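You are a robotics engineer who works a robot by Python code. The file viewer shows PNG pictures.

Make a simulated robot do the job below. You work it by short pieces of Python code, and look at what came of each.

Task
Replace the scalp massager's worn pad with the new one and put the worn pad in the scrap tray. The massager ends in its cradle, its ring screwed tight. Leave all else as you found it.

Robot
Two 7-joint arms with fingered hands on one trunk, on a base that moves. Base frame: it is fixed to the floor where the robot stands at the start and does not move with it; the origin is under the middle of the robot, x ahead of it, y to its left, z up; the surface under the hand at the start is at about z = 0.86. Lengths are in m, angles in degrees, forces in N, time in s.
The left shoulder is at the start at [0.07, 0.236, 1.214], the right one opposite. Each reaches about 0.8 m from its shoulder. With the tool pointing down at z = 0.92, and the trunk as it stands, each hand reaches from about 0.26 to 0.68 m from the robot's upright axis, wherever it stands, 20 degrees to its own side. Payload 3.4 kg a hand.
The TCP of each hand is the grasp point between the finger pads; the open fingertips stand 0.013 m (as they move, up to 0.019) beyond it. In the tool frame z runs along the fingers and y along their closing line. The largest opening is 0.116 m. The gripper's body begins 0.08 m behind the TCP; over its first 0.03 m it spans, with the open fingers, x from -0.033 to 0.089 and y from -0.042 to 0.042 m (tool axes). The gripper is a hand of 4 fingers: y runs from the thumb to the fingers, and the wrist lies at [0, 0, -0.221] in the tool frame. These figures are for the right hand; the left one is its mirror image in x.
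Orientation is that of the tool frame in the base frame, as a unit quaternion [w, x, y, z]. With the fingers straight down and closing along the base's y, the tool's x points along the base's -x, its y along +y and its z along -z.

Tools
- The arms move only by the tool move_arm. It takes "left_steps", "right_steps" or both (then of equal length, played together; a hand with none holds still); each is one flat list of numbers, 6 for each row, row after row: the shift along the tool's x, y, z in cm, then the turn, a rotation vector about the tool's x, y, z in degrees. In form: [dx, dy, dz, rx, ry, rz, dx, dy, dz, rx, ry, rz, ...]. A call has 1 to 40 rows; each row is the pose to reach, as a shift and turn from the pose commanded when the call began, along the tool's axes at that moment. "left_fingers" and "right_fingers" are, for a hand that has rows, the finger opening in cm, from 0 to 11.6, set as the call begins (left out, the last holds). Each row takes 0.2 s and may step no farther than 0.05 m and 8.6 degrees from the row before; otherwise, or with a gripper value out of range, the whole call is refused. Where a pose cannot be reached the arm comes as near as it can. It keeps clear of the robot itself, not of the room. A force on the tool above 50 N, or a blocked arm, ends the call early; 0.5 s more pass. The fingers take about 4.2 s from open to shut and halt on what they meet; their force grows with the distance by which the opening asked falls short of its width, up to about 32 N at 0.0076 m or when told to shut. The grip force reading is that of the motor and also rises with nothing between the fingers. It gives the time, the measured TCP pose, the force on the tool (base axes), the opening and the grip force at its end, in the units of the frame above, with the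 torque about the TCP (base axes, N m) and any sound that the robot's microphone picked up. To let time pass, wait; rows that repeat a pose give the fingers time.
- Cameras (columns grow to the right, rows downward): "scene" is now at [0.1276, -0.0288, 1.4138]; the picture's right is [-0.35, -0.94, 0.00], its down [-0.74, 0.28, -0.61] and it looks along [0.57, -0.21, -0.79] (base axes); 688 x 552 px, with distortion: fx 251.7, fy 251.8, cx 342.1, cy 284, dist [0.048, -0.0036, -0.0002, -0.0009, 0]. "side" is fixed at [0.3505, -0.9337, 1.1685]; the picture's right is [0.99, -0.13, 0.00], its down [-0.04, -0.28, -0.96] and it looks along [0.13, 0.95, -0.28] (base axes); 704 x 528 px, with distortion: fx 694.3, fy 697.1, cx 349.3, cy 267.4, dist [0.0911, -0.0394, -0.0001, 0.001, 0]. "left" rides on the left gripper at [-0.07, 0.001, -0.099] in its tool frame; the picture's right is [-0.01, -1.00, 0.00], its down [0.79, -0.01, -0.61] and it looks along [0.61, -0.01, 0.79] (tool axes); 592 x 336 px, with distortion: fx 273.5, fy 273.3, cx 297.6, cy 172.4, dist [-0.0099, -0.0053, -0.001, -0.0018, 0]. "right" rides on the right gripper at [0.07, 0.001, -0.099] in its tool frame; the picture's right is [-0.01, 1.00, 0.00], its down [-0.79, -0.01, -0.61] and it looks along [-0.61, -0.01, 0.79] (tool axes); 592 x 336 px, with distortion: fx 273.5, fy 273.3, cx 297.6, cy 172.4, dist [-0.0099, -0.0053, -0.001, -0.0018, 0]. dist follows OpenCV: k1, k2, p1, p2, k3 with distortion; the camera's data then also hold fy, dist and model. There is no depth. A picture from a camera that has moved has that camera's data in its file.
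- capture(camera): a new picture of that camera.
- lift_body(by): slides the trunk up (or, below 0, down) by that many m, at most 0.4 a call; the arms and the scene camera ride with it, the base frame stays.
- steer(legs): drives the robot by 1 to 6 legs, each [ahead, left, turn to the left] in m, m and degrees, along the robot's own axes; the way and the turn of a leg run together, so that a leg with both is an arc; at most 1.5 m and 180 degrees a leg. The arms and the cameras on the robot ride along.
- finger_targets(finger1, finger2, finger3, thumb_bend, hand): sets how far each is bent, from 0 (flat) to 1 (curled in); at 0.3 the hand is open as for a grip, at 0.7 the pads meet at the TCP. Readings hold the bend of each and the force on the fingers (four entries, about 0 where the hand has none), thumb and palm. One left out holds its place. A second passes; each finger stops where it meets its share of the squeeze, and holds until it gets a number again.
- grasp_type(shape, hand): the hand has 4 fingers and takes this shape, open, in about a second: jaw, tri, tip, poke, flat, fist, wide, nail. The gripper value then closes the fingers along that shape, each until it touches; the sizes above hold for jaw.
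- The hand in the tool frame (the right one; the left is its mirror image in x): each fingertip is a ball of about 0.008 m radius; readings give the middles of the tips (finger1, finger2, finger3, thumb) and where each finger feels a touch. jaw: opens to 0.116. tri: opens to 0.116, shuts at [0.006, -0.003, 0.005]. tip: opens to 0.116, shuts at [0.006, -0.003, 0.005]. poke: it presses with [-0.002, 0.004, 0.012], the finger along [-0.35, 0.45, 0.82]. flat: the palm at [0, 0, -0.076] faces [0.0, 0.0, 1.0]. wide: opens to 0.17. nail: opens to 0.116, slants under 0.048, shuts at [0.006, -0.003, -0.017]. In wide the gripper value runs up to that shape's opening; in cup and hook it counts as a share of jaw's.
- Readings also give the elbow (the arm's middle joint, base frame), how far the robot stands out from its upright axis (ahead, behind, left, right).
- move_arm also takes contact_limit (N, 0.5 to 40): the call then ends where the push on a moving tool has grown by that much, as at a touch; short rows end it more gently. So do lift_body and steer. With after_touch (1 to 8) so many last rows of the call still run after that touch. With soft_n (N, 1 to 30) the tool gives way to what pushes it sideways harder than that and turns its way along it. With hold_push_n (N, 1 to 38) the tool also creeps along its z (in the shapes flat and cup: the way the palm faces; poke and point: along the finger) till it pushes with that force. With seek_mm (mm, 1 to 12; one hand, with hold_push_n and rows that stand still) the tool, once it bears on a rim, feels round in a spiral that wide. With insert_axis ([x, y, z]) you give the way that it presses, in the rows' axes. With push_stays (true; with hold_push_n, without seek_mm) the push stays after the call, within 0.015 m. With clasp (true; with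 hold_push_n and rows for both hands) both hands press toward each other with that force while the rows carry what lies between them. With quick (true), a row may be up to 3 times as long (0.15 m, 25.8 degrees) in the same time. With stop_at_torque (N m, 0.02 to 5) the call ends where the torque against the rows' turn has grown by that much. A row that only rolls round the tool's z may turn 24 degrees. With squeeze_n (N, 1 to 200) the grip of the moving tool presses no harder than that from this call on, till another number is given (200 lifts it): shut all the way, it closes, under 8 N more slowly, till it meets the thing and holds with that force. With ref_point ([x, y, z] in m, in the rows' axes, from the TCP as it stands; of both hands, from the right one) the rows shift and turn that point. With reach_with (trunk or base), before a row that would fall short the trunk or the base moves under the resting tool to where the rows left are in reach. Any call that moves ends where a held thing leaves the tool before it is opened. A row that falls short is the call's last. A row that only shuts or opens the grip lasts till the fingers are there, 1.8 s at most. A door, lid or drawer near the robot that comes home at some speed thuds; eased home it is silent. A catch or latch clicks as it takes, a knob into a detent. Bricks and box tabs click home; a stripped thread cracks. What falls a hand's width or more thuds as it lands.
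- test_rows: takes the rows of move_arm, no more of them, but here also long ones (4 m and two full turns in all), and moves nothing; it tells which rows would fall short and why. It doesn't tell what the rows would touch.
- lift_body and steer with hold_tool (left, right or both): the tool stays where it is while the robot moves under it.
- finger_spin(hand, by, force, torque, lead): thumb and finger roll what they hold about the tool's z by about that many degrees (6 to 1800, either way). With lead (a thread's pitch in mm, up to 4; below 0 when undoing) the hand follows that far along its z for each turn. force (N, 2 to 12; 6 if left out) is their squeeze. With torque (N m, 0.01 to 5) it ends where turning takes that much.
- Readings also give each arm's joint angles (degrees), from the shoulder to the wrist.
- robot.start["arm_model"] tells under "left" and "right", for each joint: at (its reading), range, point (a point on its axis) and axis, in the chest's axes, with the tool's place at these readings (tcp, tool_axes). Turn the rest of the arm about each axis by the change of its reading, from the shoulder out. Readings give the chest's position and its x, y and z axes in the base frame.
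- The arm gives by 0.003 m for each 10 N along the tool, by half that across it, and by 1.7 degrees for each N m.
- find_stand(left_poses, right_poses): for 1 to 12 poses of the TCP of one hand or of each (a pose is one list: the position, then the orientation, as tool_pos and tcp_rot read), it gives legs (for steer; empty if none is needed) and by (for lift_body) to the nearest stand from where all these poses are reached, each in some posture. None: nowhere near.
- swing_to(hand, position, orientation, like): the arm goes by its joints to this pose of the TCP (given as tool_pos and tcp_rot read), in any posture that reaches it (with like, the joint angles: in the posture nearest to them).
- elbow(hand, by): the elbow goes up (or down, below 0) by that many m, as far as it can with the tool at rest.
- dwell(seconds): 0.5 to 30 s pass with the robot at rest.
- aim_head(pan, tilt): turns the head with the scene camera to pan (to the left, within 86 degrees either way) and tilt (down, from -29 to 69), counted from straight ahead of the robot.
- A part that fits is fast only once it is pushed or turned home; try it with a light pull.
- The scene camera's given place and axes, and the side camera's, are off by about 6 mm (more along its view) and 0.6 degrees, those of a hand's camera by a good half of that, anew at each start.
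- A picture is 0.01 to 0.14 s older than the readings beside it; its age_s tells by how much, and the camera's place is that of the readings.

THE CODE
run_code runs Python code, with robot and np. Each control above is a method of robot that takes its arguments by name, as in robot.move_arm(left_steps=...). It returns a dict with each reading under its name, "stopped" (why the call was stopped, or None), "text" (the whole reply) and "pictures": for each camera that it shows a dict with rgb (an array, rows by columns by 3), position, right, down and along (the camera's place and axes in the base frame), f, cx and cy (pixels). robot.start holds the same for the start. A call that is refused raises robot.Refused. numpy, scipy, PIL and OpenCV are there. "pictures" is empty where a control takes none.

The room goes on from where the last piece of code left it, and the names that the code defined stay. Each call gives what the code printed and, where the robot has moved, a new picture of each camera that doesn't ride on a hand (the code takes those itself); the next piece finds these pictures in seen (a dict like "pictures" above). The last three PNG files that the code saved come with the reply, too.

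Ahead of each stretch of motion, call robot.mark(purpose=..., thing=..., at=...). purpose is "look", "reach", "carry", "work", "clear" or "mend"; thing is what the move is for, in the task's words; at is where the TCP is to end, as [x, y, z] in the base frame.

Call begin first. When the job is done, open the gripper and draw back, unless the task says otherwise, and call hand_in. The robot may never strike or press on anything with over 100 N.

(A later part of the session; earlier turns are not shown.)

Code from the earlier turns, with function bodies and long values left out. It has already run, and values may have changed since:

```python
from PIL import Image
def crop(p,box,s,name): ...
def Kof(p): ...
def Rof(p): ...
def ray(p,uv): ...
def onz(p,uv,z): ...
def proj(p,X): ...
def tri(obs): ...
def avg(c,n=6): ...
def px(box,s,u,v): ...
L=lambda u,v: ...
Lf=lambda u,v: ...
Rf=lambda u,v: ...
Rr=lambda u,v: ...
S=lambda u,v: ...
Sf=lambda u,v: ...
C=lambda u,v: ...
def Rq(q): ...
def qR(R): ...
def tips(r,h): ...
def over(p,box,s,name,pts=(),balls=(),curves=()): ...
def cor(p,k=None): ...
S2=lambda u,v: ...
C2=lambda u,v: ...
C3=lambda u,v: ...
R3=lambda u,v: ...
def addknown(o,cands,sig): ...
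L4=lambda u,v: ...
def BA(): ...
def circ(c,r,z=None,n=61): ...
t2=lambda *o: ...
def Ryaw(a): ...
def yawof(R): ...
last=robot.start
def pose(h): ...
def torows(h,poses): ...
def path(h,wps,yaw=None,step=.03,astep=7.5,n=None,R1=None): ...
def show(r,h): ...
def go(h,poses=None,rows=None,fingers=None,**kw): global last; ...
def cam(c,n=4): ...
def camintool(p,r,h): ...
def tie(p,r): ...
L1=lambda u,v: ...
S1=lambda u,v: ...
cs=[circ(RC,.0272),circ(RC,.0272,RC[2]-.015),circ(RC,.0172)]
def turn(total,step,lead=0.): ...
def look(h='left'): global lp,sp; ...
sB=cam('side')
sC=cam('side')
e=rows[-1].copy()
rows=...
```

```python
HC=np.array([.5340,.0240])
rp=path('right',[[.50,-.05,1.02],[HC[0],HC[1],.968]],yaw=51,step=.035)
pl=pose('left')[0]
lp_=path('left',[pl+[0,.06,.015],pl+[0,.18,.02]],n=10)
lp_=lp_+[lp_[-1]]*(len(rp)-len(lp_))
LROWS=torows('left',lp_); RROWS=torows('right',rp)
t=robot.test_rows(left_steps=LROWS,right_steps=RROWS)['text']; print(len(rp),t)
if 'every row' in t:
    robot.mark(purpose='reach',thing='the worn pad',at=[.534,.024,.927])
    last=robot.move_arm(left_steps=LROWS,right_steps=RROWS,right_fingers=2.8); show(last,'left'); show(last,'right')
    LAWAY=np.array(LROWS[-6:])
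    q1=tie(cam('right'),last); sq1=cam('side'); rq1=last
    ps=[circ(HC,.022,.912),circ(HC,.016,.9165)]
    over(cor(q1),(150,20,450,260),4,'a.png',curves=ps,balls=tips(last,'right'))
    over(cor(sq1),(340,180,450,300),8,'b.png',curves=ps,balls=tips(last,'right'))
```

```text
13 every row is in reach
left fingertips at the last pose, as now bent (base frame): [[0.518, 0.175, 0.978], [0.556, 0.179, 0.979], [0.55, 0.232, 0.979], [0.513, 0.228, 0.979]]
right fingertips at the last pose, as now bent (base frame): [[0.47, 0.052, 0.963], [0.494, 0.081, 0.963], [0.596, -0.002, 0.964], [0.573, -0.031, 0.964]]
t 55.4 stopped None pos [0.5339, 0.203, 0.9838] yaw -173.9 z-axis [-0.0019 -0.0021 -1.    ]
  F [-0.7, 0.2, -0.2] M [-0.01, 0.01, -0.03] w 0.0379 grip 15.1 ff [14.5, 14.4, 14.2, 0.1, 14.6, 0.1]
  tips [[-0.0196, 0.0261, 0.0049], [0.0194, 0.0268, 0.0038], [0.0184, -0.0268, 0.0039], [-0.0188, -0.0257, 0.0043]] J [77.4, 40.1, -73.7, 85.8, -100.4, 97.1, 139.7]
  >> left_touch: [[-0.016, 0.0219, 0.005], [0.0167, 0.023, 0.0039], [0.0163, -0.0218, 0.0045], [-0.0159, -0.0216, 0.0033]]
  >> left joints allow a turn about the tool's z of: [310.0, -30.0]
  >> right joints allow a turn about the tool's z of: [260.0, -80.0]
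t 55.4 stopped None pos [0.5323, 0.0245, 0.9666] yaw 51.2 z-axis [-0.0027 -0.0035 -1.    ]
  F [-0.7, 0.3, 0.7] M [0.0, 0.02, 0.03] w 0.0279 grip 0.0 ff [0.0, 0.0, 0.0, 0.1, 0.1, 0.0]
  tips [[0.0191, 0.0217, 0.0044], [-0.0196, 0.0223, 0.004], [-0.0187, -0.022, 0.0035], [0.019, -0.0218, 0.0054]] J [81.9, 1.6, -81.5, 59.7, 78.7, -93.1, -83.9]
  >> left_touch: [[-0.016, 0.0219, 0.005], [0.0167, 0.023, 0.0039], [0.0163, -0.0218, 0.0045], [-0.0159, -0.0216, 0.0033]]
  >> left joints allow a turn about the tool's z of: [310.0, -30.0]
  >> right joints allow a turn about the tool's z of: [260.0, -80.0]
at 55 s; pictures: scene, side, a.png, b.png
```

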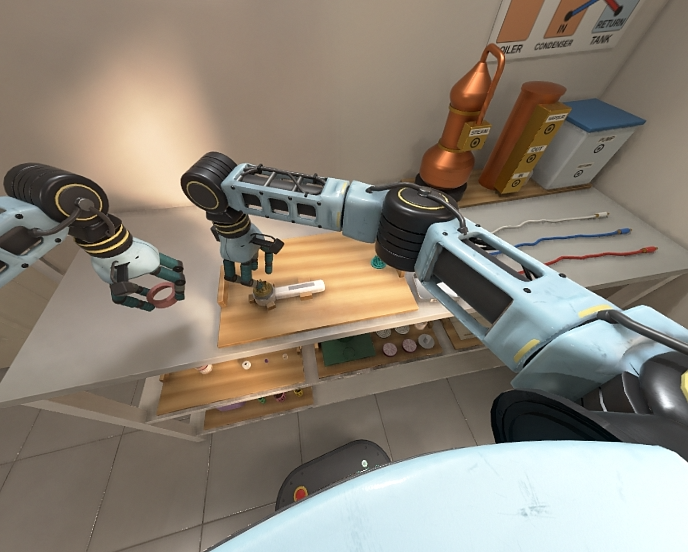

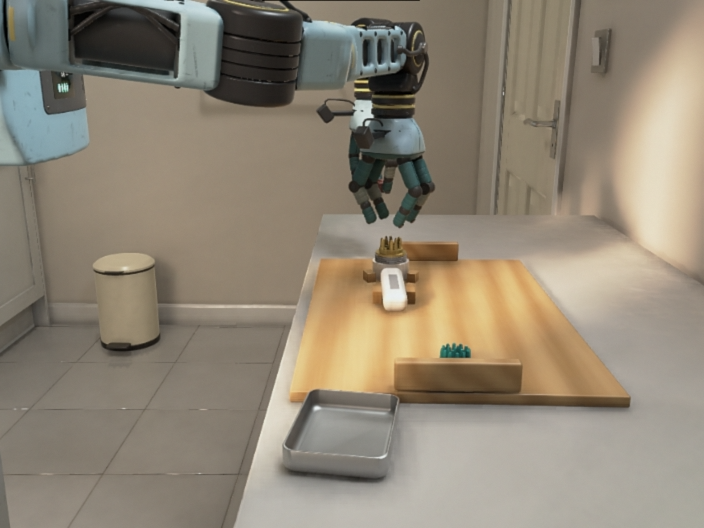

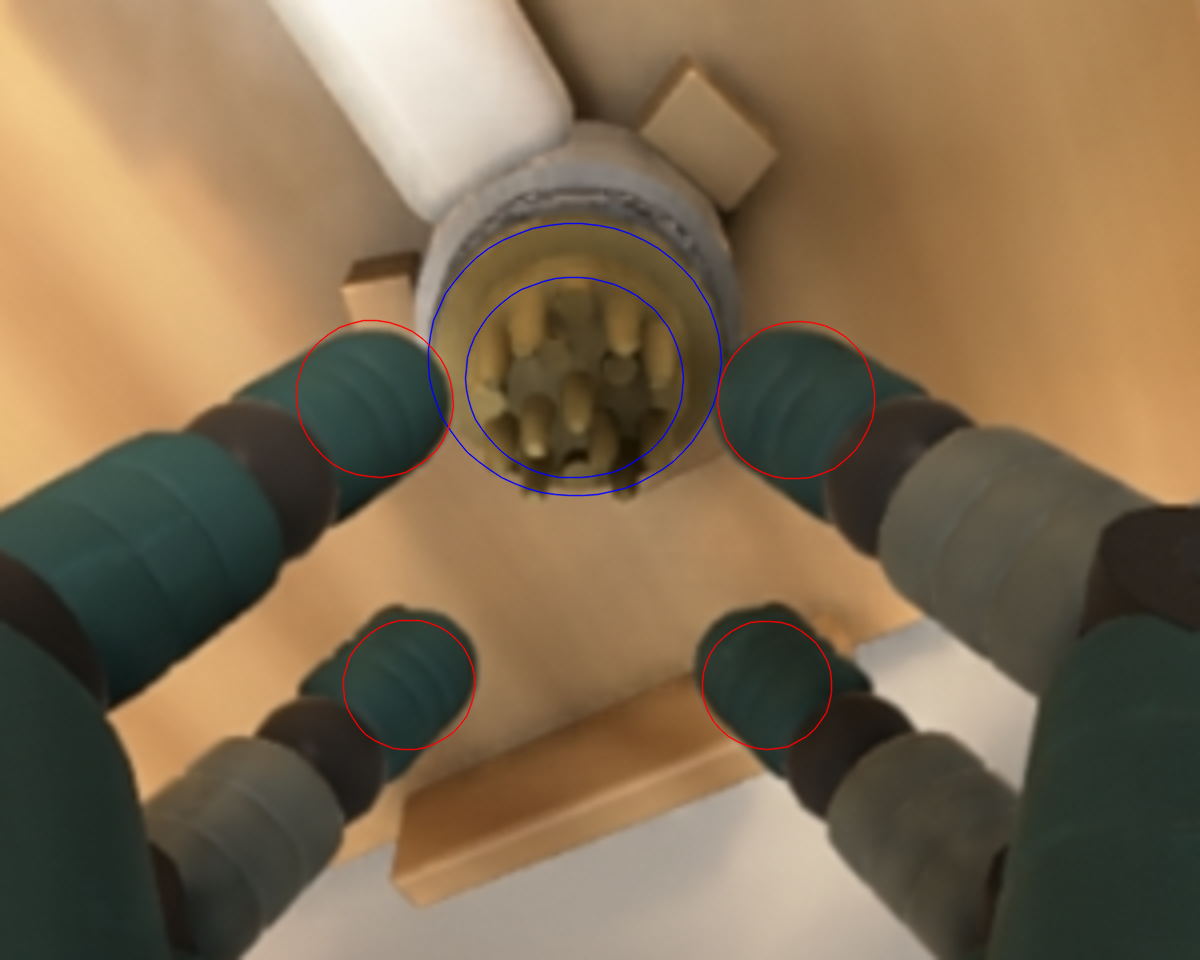

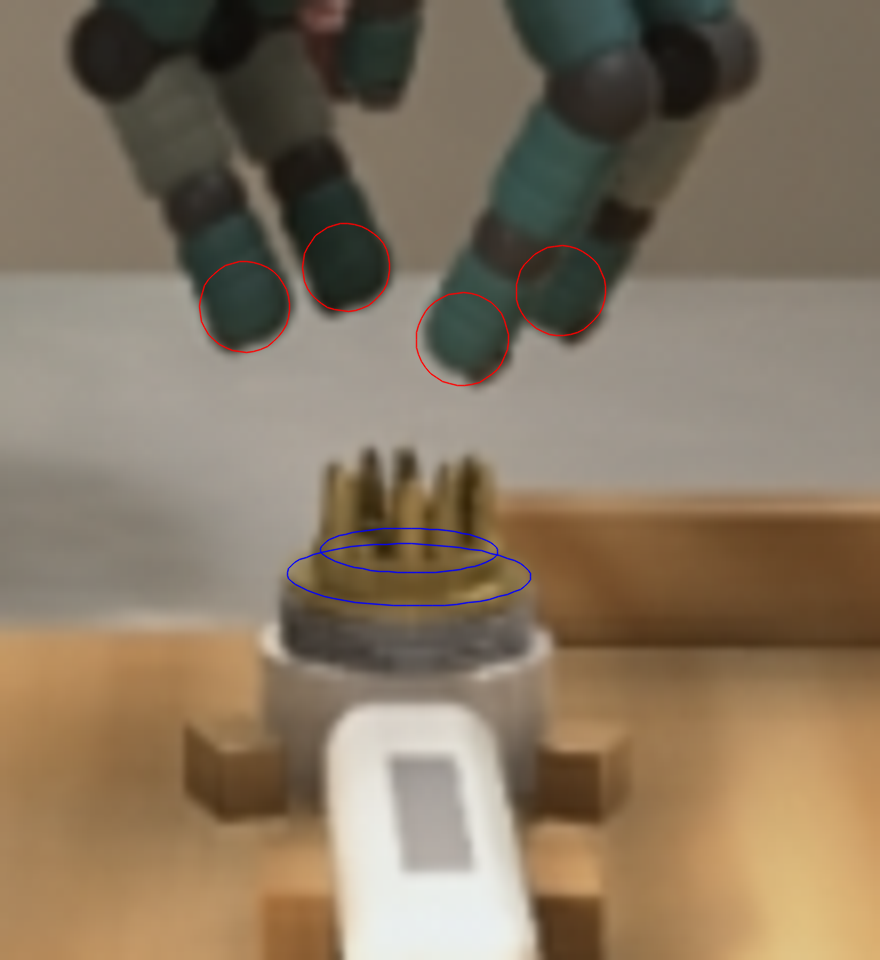

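```python
go('right',path('right',[[.5335,.0242,.9265]],step=.012))
go('right',rows=[0]*6,fingers=0,squeeze_n=6)
q2=tie(cam('right'),last); sq2=cam('side'); rq2=last
over(cor(q2),(150,60,450,300),4,'a.png',curves=ps,balls=tips(last,'right'))
over(cor(sq2),(340,200,450,320),8,'b.png',curves=ps,balls=tips(last,'right'));
```

```text
t 56.9 stopped None pos [0.536, 0.0248, 0.9292] yaw 51.2 z-axis [-0.0027 -0.0035 -1.    ]
  F [0.5, -0.2, -0.1] M [0.01, -0.02, -0.03] w 0.0279 grip 0.0 ff [0.0, 0.1, 0.0, 0.0, 0.0, 0.0]
  tips [[0.0191, 0.0217, 0.0044], [-0.0196, 0.0223, 0.004], [-0.0187, -0.022, 0.0035], [0.019, -0.0218, 0.0054]] J [78.2, 0.8, -83.0, 57.4, 76.3, -89.4, -85.2]
  >> left_touch: [[-0.0169, 0.022, 0.0048], [0.0168, 0.0221, 0.0039], [0.0161, -0.0223, 0.0042], [-0.0166, -0.0206, 0.0038]]
  >> right joints allow a turn about the tool's z of: [260.0, -80.0]
t 58.2 stopped None pos [0.536, 0.0246, 0.9292] yaw 51.2 z-axis [-0.0027 -0.0035 -1.    ]
  F [-1.1, -0.8, -0.2] M [-0.01, -0.02, -0.02] w 0.0105 grip 4.2 ff [4.0, 4.2, 3.0, 0.0, 4.1, 0.1]
  tips [[0.0193, 0.0135, 0.0033], [-0.0185, 0.0119, 0.0039], [-0.0193, -0.0118, 0.0043], [0.0191, -0.0125, 0.0052]] J [78.2, 0.8, -83.1, 57.4, 76.3, -89.4, -85.1]
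  >> left_mean force: [-0.13, 0.16, -0.26]
  >> left_touch: [[-0.0158, 0.0224, 0.0048], [0.016, 0.0225, 0.0039], [0.0162, -0.0221, 0.0041], [-0.0161, -0.0211, 0.0046]]
  >> right_mean force: [-0.17, -0.39, 0.16]
  >> right_touch: [[0.0124, 0.0104, 0.0046], [-0.0145, 0.0084, 0.0046], [-0.0136, -0.0092, 0.0042], [0.0144, -0.0089, 0.0048]]
  >> right joints allow a turn about the tool's z of: [260.0, -80.0]
at 58 s; pictures: scene, side, a.png, b.png
```

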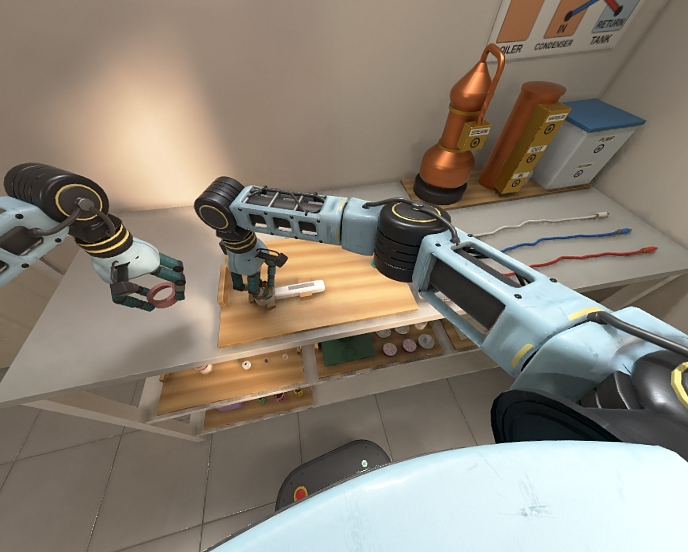

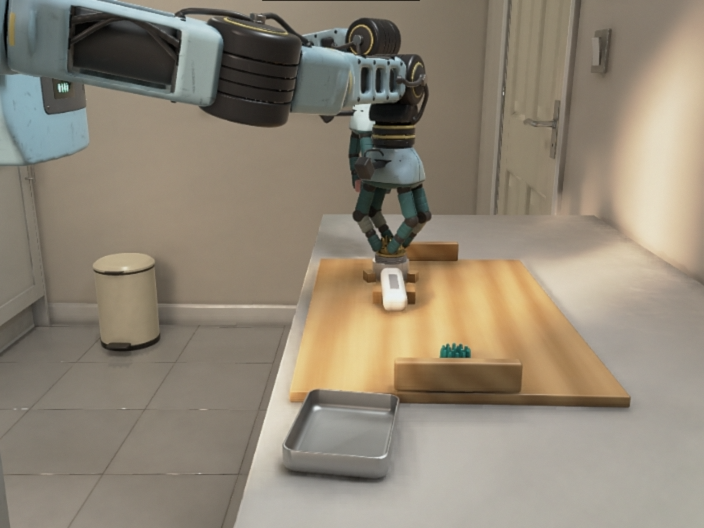

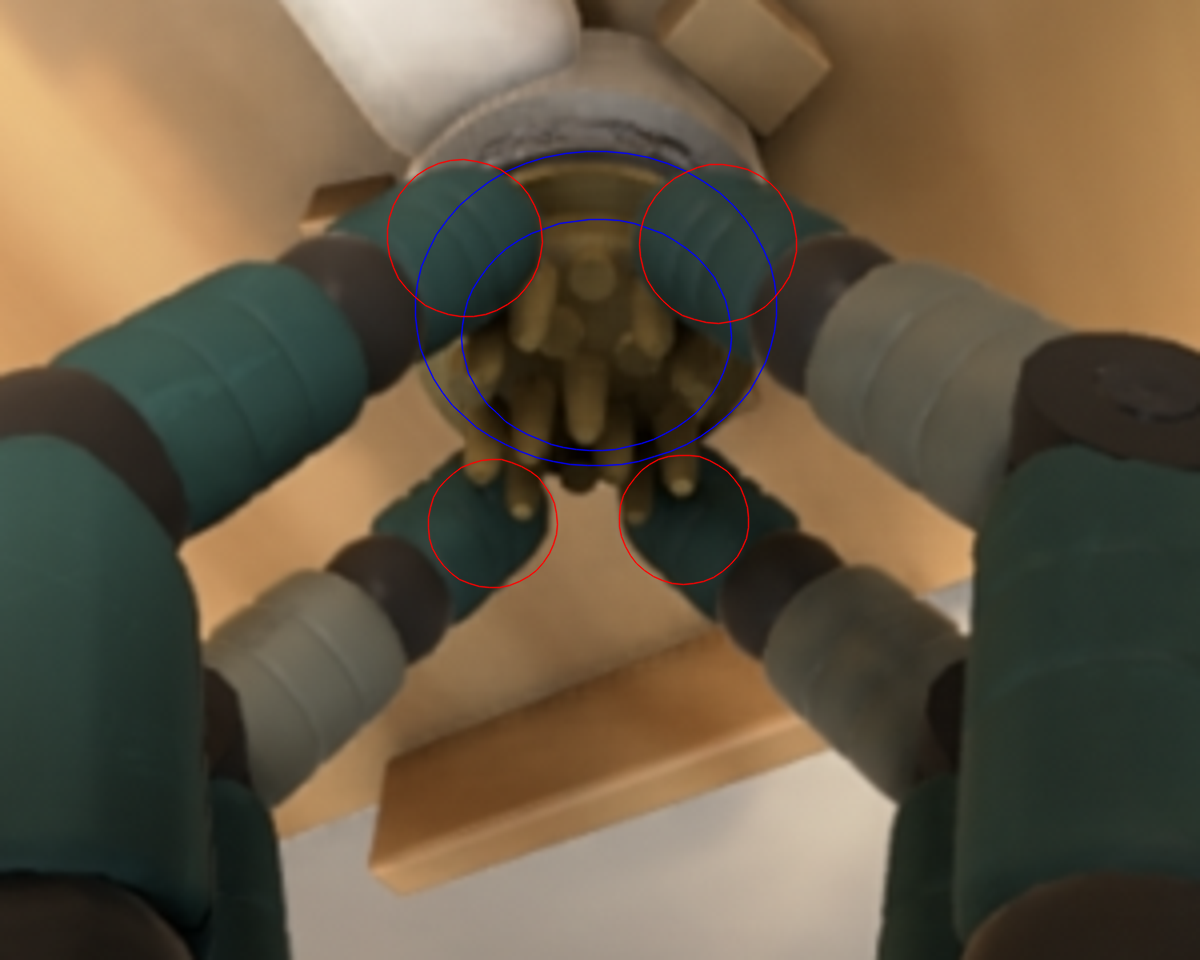

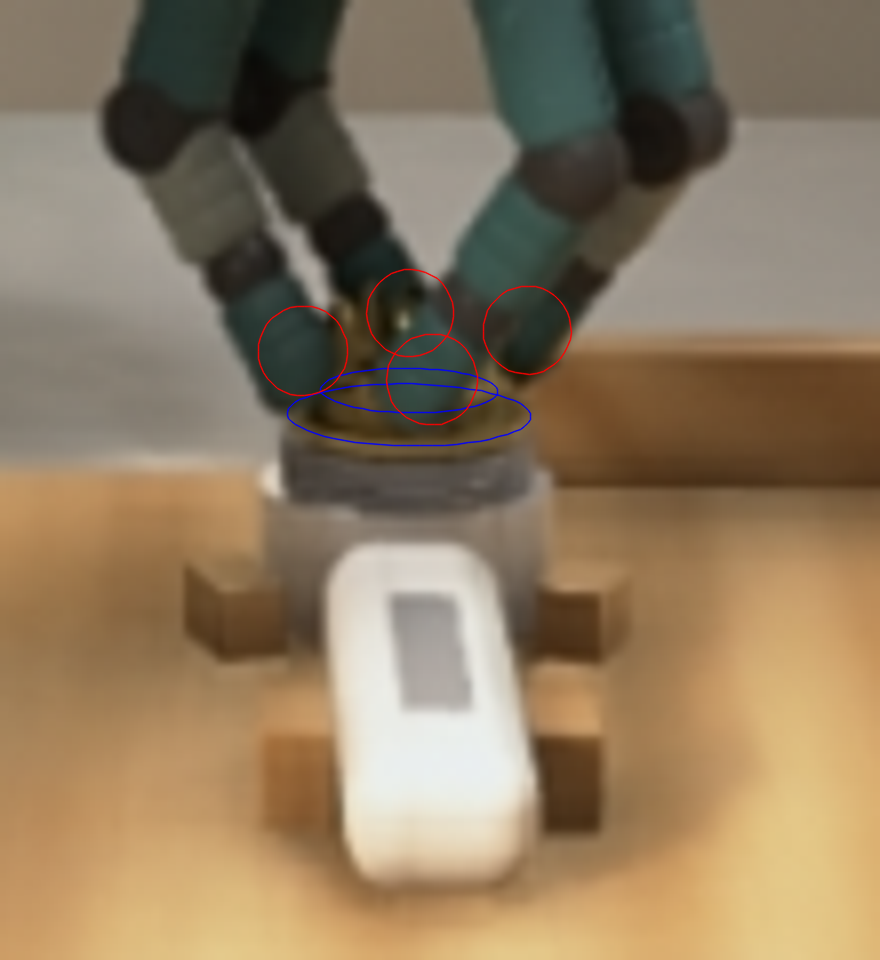

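```python
TR=np.array([.414,-.4006])
robot.mark(purpose='carry',thing='the worn pad',at=[.414,-.4006,.881])
rows=[]
for z in (.3,.8,1.3,1.8,2.3): rows+=[0,0,-z,0,0,0]
go('right',rows=rows,contact_limit=2.5)
q3=tie(cam('right'),last); sq3=cam('side')
over(cor(q3),(150,20,450,260),4,'a.png',curves=ps)
over(cor(sq3),(340,200,450,320),8,'b.png',curves=ps)
p=pose('right')[0]
rp=path('right',[p+[-.003,-.015,.02],[.50,-.10,.985],[.43,-.34,.975],[TR[0],TR[1],.93]],yaw=74,step=.04)
print(robot.test_rows(right_steps=torows('right',rp))['text'])
if last['stopped'] is None and last['right_grip_force']>2 and last['right_width']>.006:
    go('right',rp)
    q4=tie(cam('right'),last); sq4=cam('side')
    over(cor(q4),(100,0,500,300),3,'a.png',curves=[circ(TR,.022,.862)])
    over(cor(sq4),(355,225,430,300),12,'c.png')
```

```text
t 59.7 stopped None pos [0.5345, 0.0242, 0.9518] yaw 51.2 z-axis [-0.0027 -0.0035 -1.    ]
  F [-0.1, 0.7, 0.5] M [0.0, -0.02, 0.02] w 0.0103 grip 3.8 ff [3.9, 4.3, 2.9, 0.0, 3.9, 0.0]
  tips [[0.0193, 0.0135, 0.0033], [-0.0185, 0.0119, 0.0039], [-0.0193, -0.0118, 0.0043], [0.0191, -0.0125, 0.0052]] J [81.7, 1.5, -84.0, 58.9, 79.8, -90.7, -84.2]
  >> left_touch: [[-0.0168, 0.0217, 0.0053], [0.0161, 0.0231, 0.0038], [0.0167, -0.0212, 0.0038], [-0.0158, -0.0211, 0.0039]]
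  >> right_touch: [[0.0134, 0.0101, 0.0039], [-0.0139, 0.0091, 0.0043], [-0.0129, -0.009, 0.0041], [0.0135, -0.0093, 0.0046]]
  >> right joints allow a turn about the tool's z of: [260.0, -80.0]
every row is in reach
right fingertips at the last pose, as now bent (base frame): [[0.395, -0.414, 0.924], [0.407, -0.378, 0.924], [0.43, -0.385, 0.924], [0.419, -0.421, 0.923]]
t 64.2 stopped None pos [0.413, -0.3994, 0.9283] yaw 74.1 z-axis [ 0.0048  0.0036 -1.    ]
  F [-0.1, -0.8, 0.2] M [0.0, 0.02, 0.01] w 0.0115 grip 4.3 ff [4.1, 4.9, 3.3, 0.1, 4.3, 0.1]
  tips [[0.0193, 0.0135, 0.0033], [-0.0185, 0.0119, 0.0039], [-0.0193, -0.0118, 0.0043], [0.0187, -0.0118, 0.0043]] J [68.2, 83.4, -78.0, 109.2, 84.5, -81.2, -138.1]
  >> left_touch: [[-0.0157, 0.0218, 0.0039], [0.0166, 0.0209, 0.0038], [0.016, -0.0219, 0.0045], [-0.0176, -0.0222, 0.0041]]
  >> right_touch: [[0.0128, 0.0098, 0.0043], [-0.0134, 0.0094, 0.0032], [-0.0133, -0.0093, 0.0041], [0.0135, -0.0088, 0.0035]]
  >> right joints allow a turn about the tool's z of: [310.0, -30.0]
at 64 s; pictures: scene, side, b.png, a.png, c.png
```

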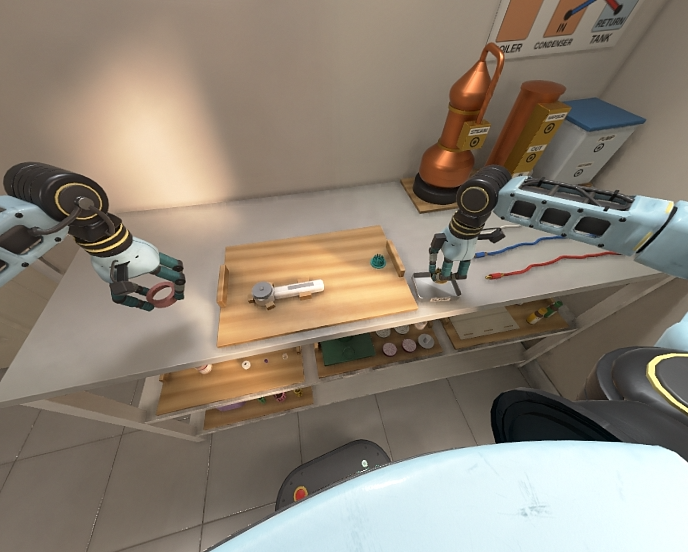

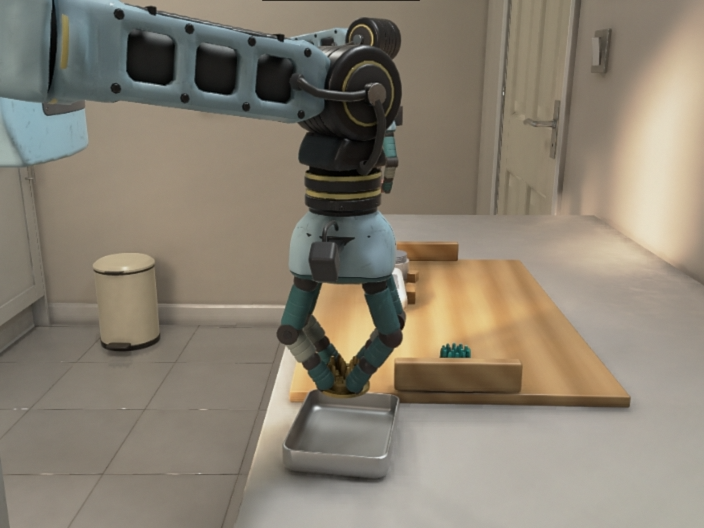

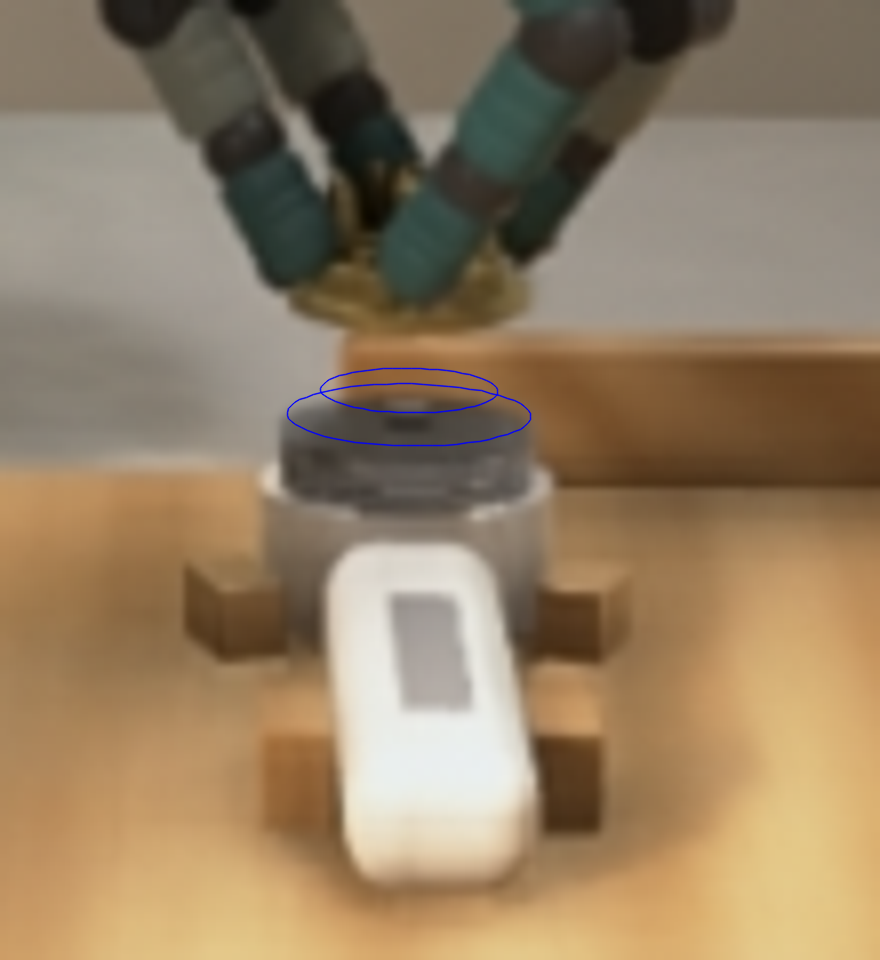

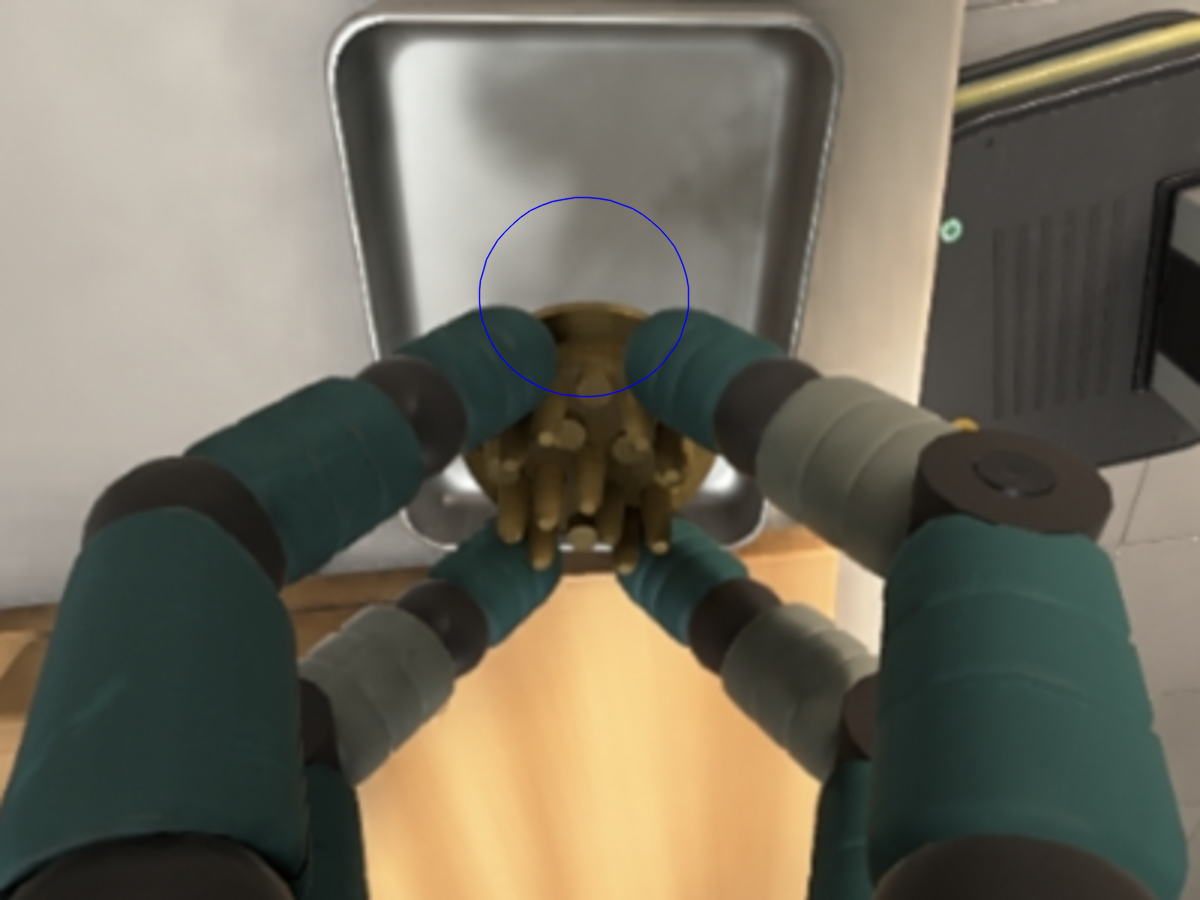

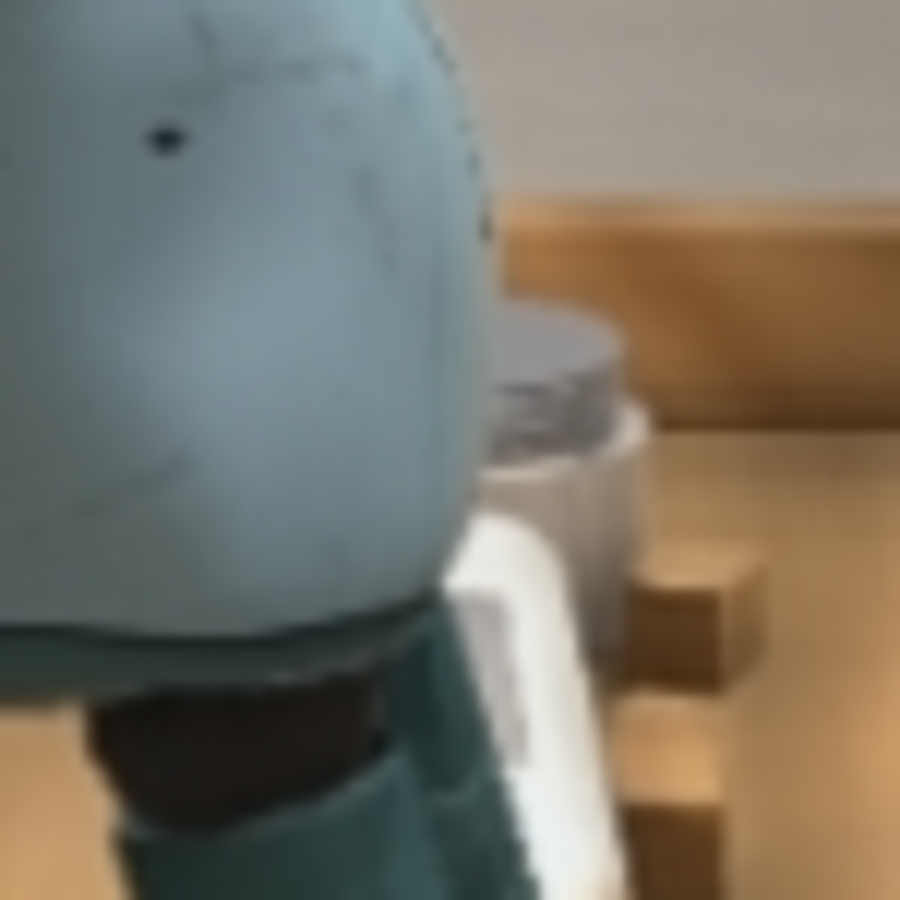

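```python
rows=[]
for z in (.5,1,1.5,2,2.5,3,3.5,4,4.3,4.55,4.75,4.95,5.15,5.35): rows+=[0,0,z,0,0,0]
go('right',rows=rows,contact_limit=2)
```

```text
t 67.2 stopped stopped in row 13 (right hand): the force on the tool changed by as much as was asked; the commanded pose now lies on the row's line, as far along as the tool got pos [0.4129, -0.3994, 0.8818] yaw 73.9 z-axis [ 0.0048  0.0036 -1.    ]
  F [-0.2, 0.5, 1.0] M [0.01, -0.01, -0.02] w 0.0118 grip 4.3 ff [4.2, 5.0, 3.8, 0.0, 5.1, 0.0]
  tips [[0.0193, 0.0135, 0.0033], [-0.0185, 0.0119, 0.0039], [-0.0193, -0.0118, 0.0043], [0.0187, -0.0118, 0.0043]] J [63.4, 81.2, -80.5, 106.3, 81.3, -74.6, -138.0]
  >> left_touch: [[-0.0166, 0.0213, 0.004], [0.0166, 0.0218, 0.004], [0.0159, -0.0217, 0.0041], [-0.0169, -0.0217, 0.0042]]
  >> right_touch: [[0.013, 0.0107, 0.0035], [-0.0145, 0.0086, 0.0037], [-0.0124, -0.0091, 0.0051], [0.0136, -0.0091, 0.0038]]
  >> right joints allow a turn about the tool's z of: [310.0, -30.0]
  >> stopped in row 13 (right hand): the force on the tool changed by as much as was asked; the commanded pose now lies on the row's line, as far along as the tool got
at 67 s; pictures: scene, side
```

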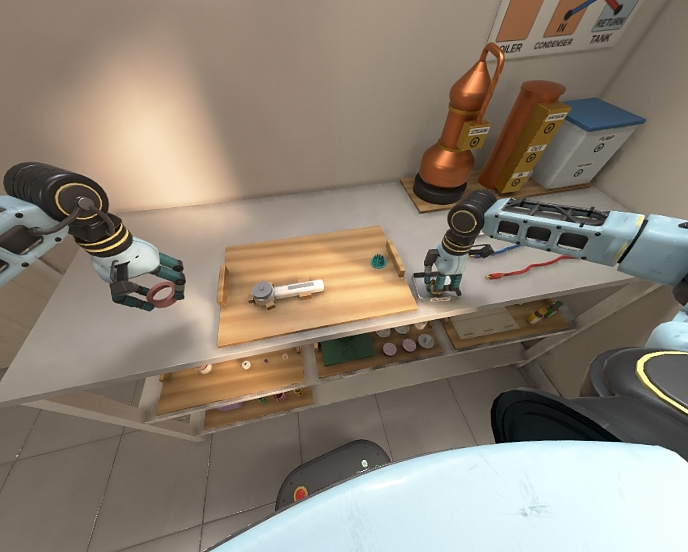

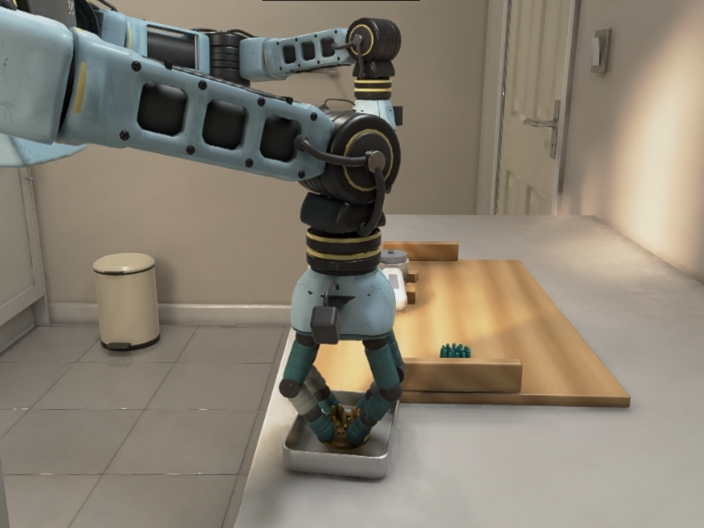

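```python
PN=np.array([.5395,-.2948])
robot.mark(purpose='clear',thing='the worn pad',at=[.413,-.3994,.92])
go('right',rows=[0]*6+[0,0,-.6,0,0,0,0,0,-1.8,0,0,0,0,0,-3.2,0,0,0],fingers=2.6)
robot.mark(purpose='reach',thing='the new pad',at=[.5395,-.2948,.887])
p=pose('right')[0]
go('right',path('right',[p+[.015,.012,.025],[.50,-.325,.948],[PN[0],PN[1],.925]],yaw=81,step=.035))
q5=tie(cam('right'),last); sq5=cam('side'); rq5=last
pn=[circ(PN,.022,.8715),circ(PN,.016,.876)]
over(cor(q5),(150,20,450,260),4,'a.png',curves=pn,balls=tips(last,'right'))
over(cor(sq5),(400,280,510,390),8,'b.png',curves=pn+[circ(PN,.015,.892)],balls=tips(last,'right'))
over(cor(sq5),(355,225,430,300),12,'c.png');
```

```text
t 69.2 stopped None pos [0.4137, -0.3998, 0.9146] yaw 73.9 z-axis [ 0.0052  0.0064 -1.    ]
  F [-0.2, 0.6, -0.5] M [0.0, -0.04, 0.0] w 0.0274 grip 0.0 ff [0.0, 0.0, 0.0, 0.1, 0.0, 0.0]
  tips [[0.0191, 0.0213, 0.004], [-0.0183, 0.0201, 0.0043], [-0.0187, -0.0206, 0.0055], [0.0193, -0.0213, 0.0034]] J [65.7, 82.8, -77.8, 108.3, 83.4, -79.2, -138.2]
  >> left_touch: [[-0.0158, 0.0219, 0.0043], [0.0157, 0.021, 0.0039], [0.0154, -0.0216, 0.0041], [-0.017, -0.0218, 0.0034]]
  >> right joints allow a turn about the tool's z of: [310.0, -30.0]
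t 72.1 stopped None pos [0.5388, -0.2957, 0.9239] yaw 81.1 z-axis [-0.0002 -0.0028 -1.    ]
  F [0.1, -0.9, 0.1] M [-0.02, 0.01, 0.0] w 0.0274 grip 0.0 ff [0.0, 0.1, 0.0, 0.1, 0.0, 0.0]
  tips [[0.0191, 0.0213, 0.004], [-0.0187, 0.0219, 0.0043], [-0.0187, -0.0206, 0.0055], [0.0193, -0.0213, 0.0034]] J [73.1, 49.8, -77.5, 82.1, 79.0, -87.9, -139.6]
  >> left_touch: [[-0.0166, 0.0218, 0.004], [0.0153, 0.0223, 0.0041], [0.0161, -0.0221, 0.0038], [-0.0165, -0.0227, 0.0037]]
  >> right joints allow a turn about the tool's z of: [310.0, -30.0]
at 72 s; pictures: scene, side, a.png, b.png, c.png
```

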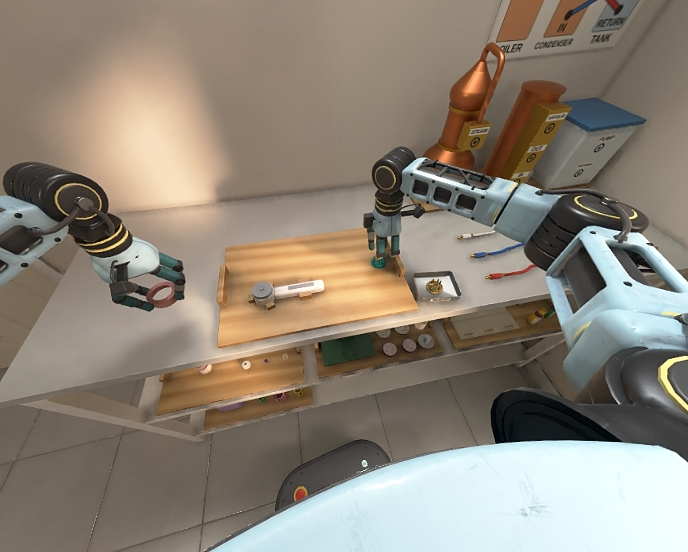

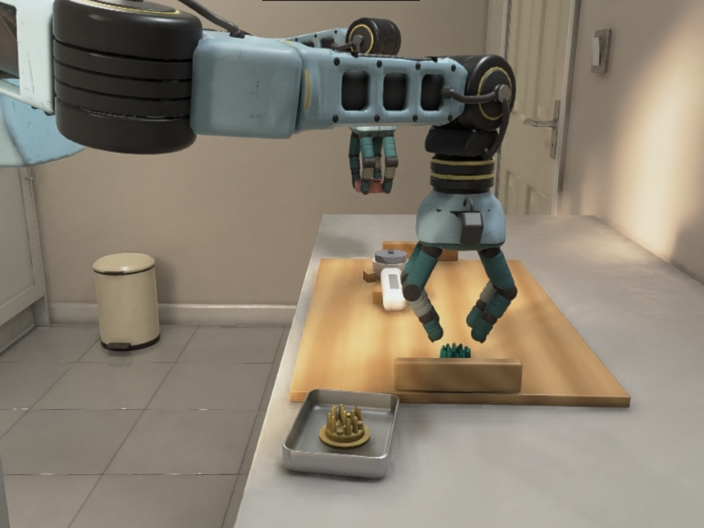

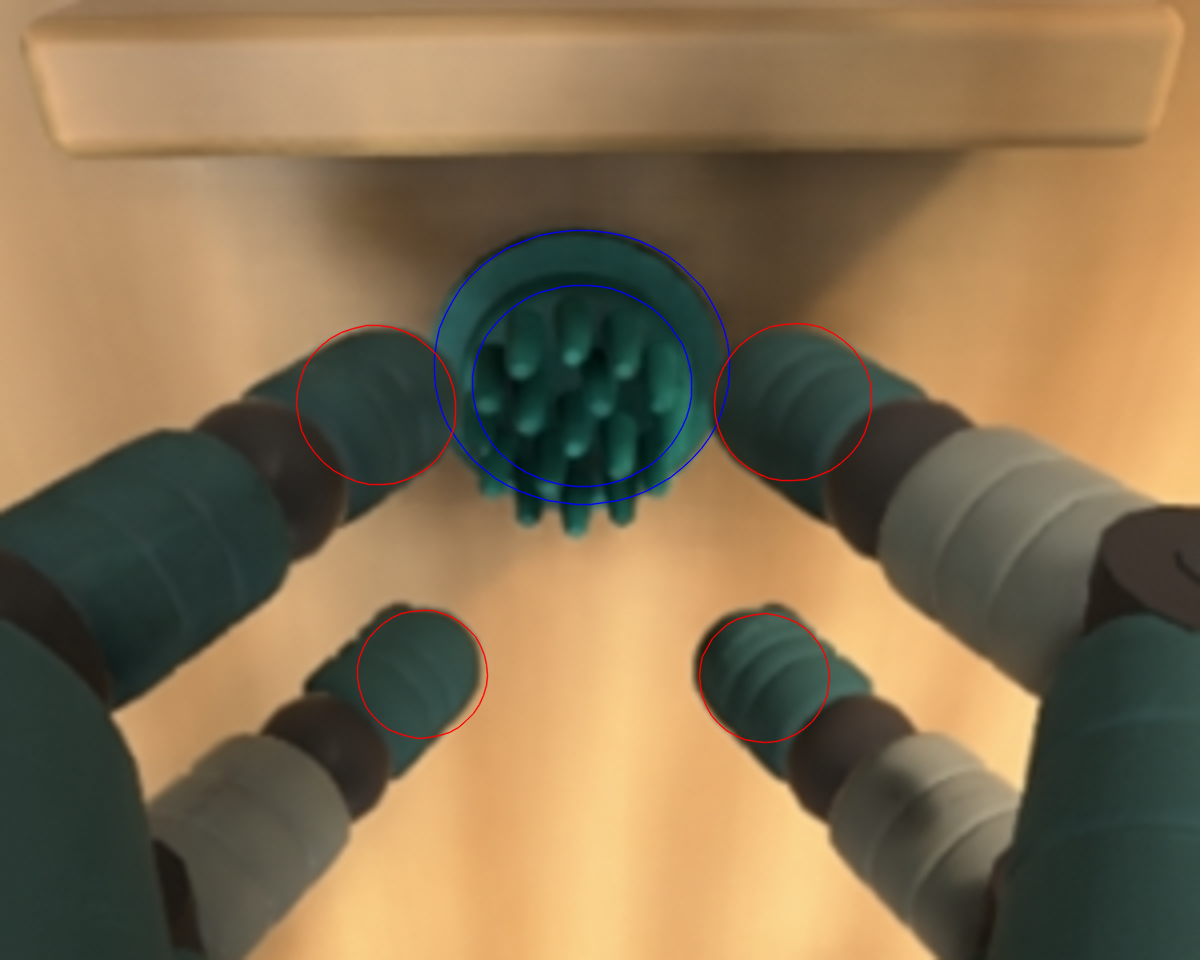

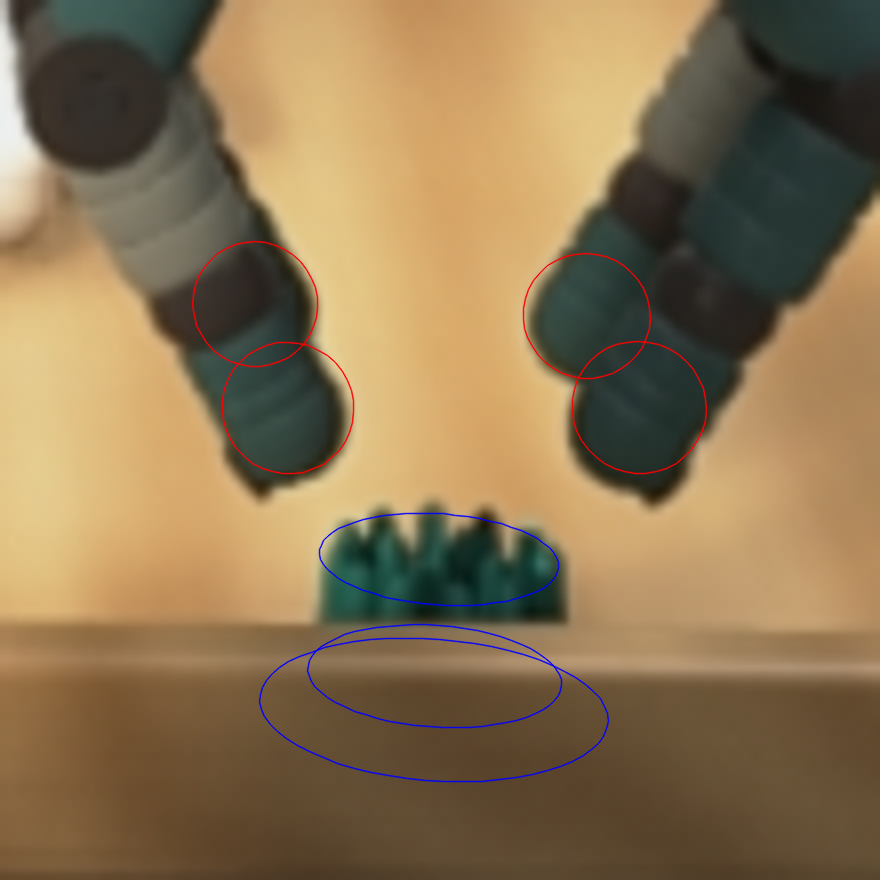

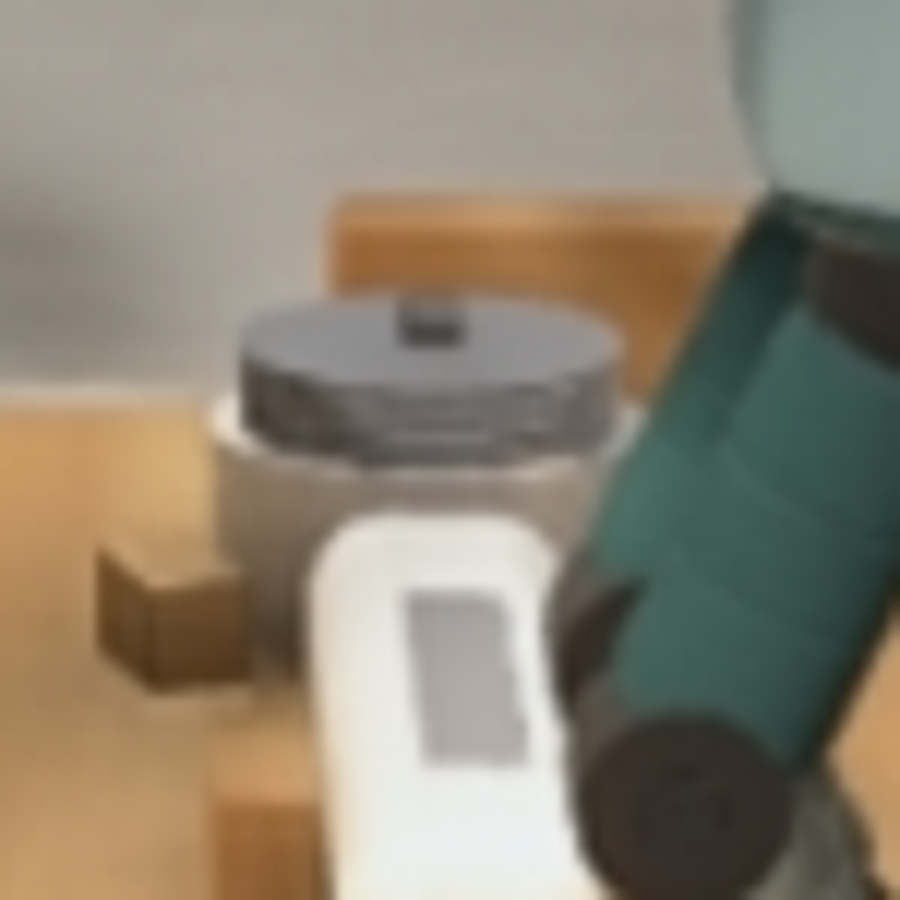

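```python
go('right',path('right',[[.5402,-.2948,.8878]],step=.012))
go('right',rows=[0]*6,fingers=0,squeeze_n=7)
q6=tie(cam('right'),last); sq6=cam('side'); rq6=last
over(cor(q6),(150,60,450,300),4,'a.png',curves=pn,balls=tips(last,'right'))
over(cor(sq6),(400,280,510,390),8,'b.png',curves=pn,balls=tips(last,'right'));
```

```text
t 73.6 stopped None pos [0.5399, -0.2947, 0.8862] yaw 81.1 z-axis [-0.0002 -0.0028 -1.    ]
  F [0.1, -0.2, -0.4] M [-0.01, 0.02, 0.0] w 0.0274 grip 0.2 ff [0.0, 0.0, 0.1, 0.0, 0.1, 0.1]
  tips [[0.0191, 0.0213, 0.004], [-0.0187, 0.0219, 0.0043], [-0.0187, -0.0206, 0.0055], [0.0193, -0.0213, 0.0034]] J [69.7, 48.2, -78.4, 79.2, 77.2, -83.8, -140.5]
  >> left_touch: [[-0.0157, 0.0219, 0.0044], [0.0163, 0.0225, 0.0041], [0.0158, -0.0219, 0.0037], [-0.016, -0.0223, 0.0036]]
  >> right joints allow a turn about the tool's z of: [320.0, -30.0]
t 74.7 stopped None pos [0.5409, -0.2943, 0.8877] yaw 81.1 z-axis [ 0.0011 -0.0043 -1.    ]
  F [1.2, -0.3, 1.6] M [-0.01, 0.02, 0.0] w 0.0103 grip 6.8 ff [8.0, 6.8, 7.6, 0.0, 9.2, 0.0]
  tips [[0.0187, 0.0181, 0.006], [-0.0189, 0.0154, 0.0046], [-0.019, -0.0142, 0.0042], [0.019, -0.014, 0.0052]] J [69.8, 48.2, -78.4, 79.2, 77.2, -83.9, -140.5]
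  >> left_mean force: [0.12, 0.21, 0.14]
  >> left_touch: [[-0.016, 0.0218, 0.0033], [0.0156, 0.0222, 0.0041], [0.0162, -0.0222, 0.0037], [-0.0164, -0.0221, 0.0033]]
  >> right_mean force: [0.67, -0.33, 1.57]
  >> right_touch: [[0.0145, 0.0187, 0.0141], [-0.014, 0.0168, 0.0127], [-0.0139, -0.014, 0.0134], [0.0154, -0.0152, 0.0147]]
  >> right joints allow a turn about the tool's z of: [320.0, -30.0]
at 75 s; pictures: scene, side, a.png, b.png
```

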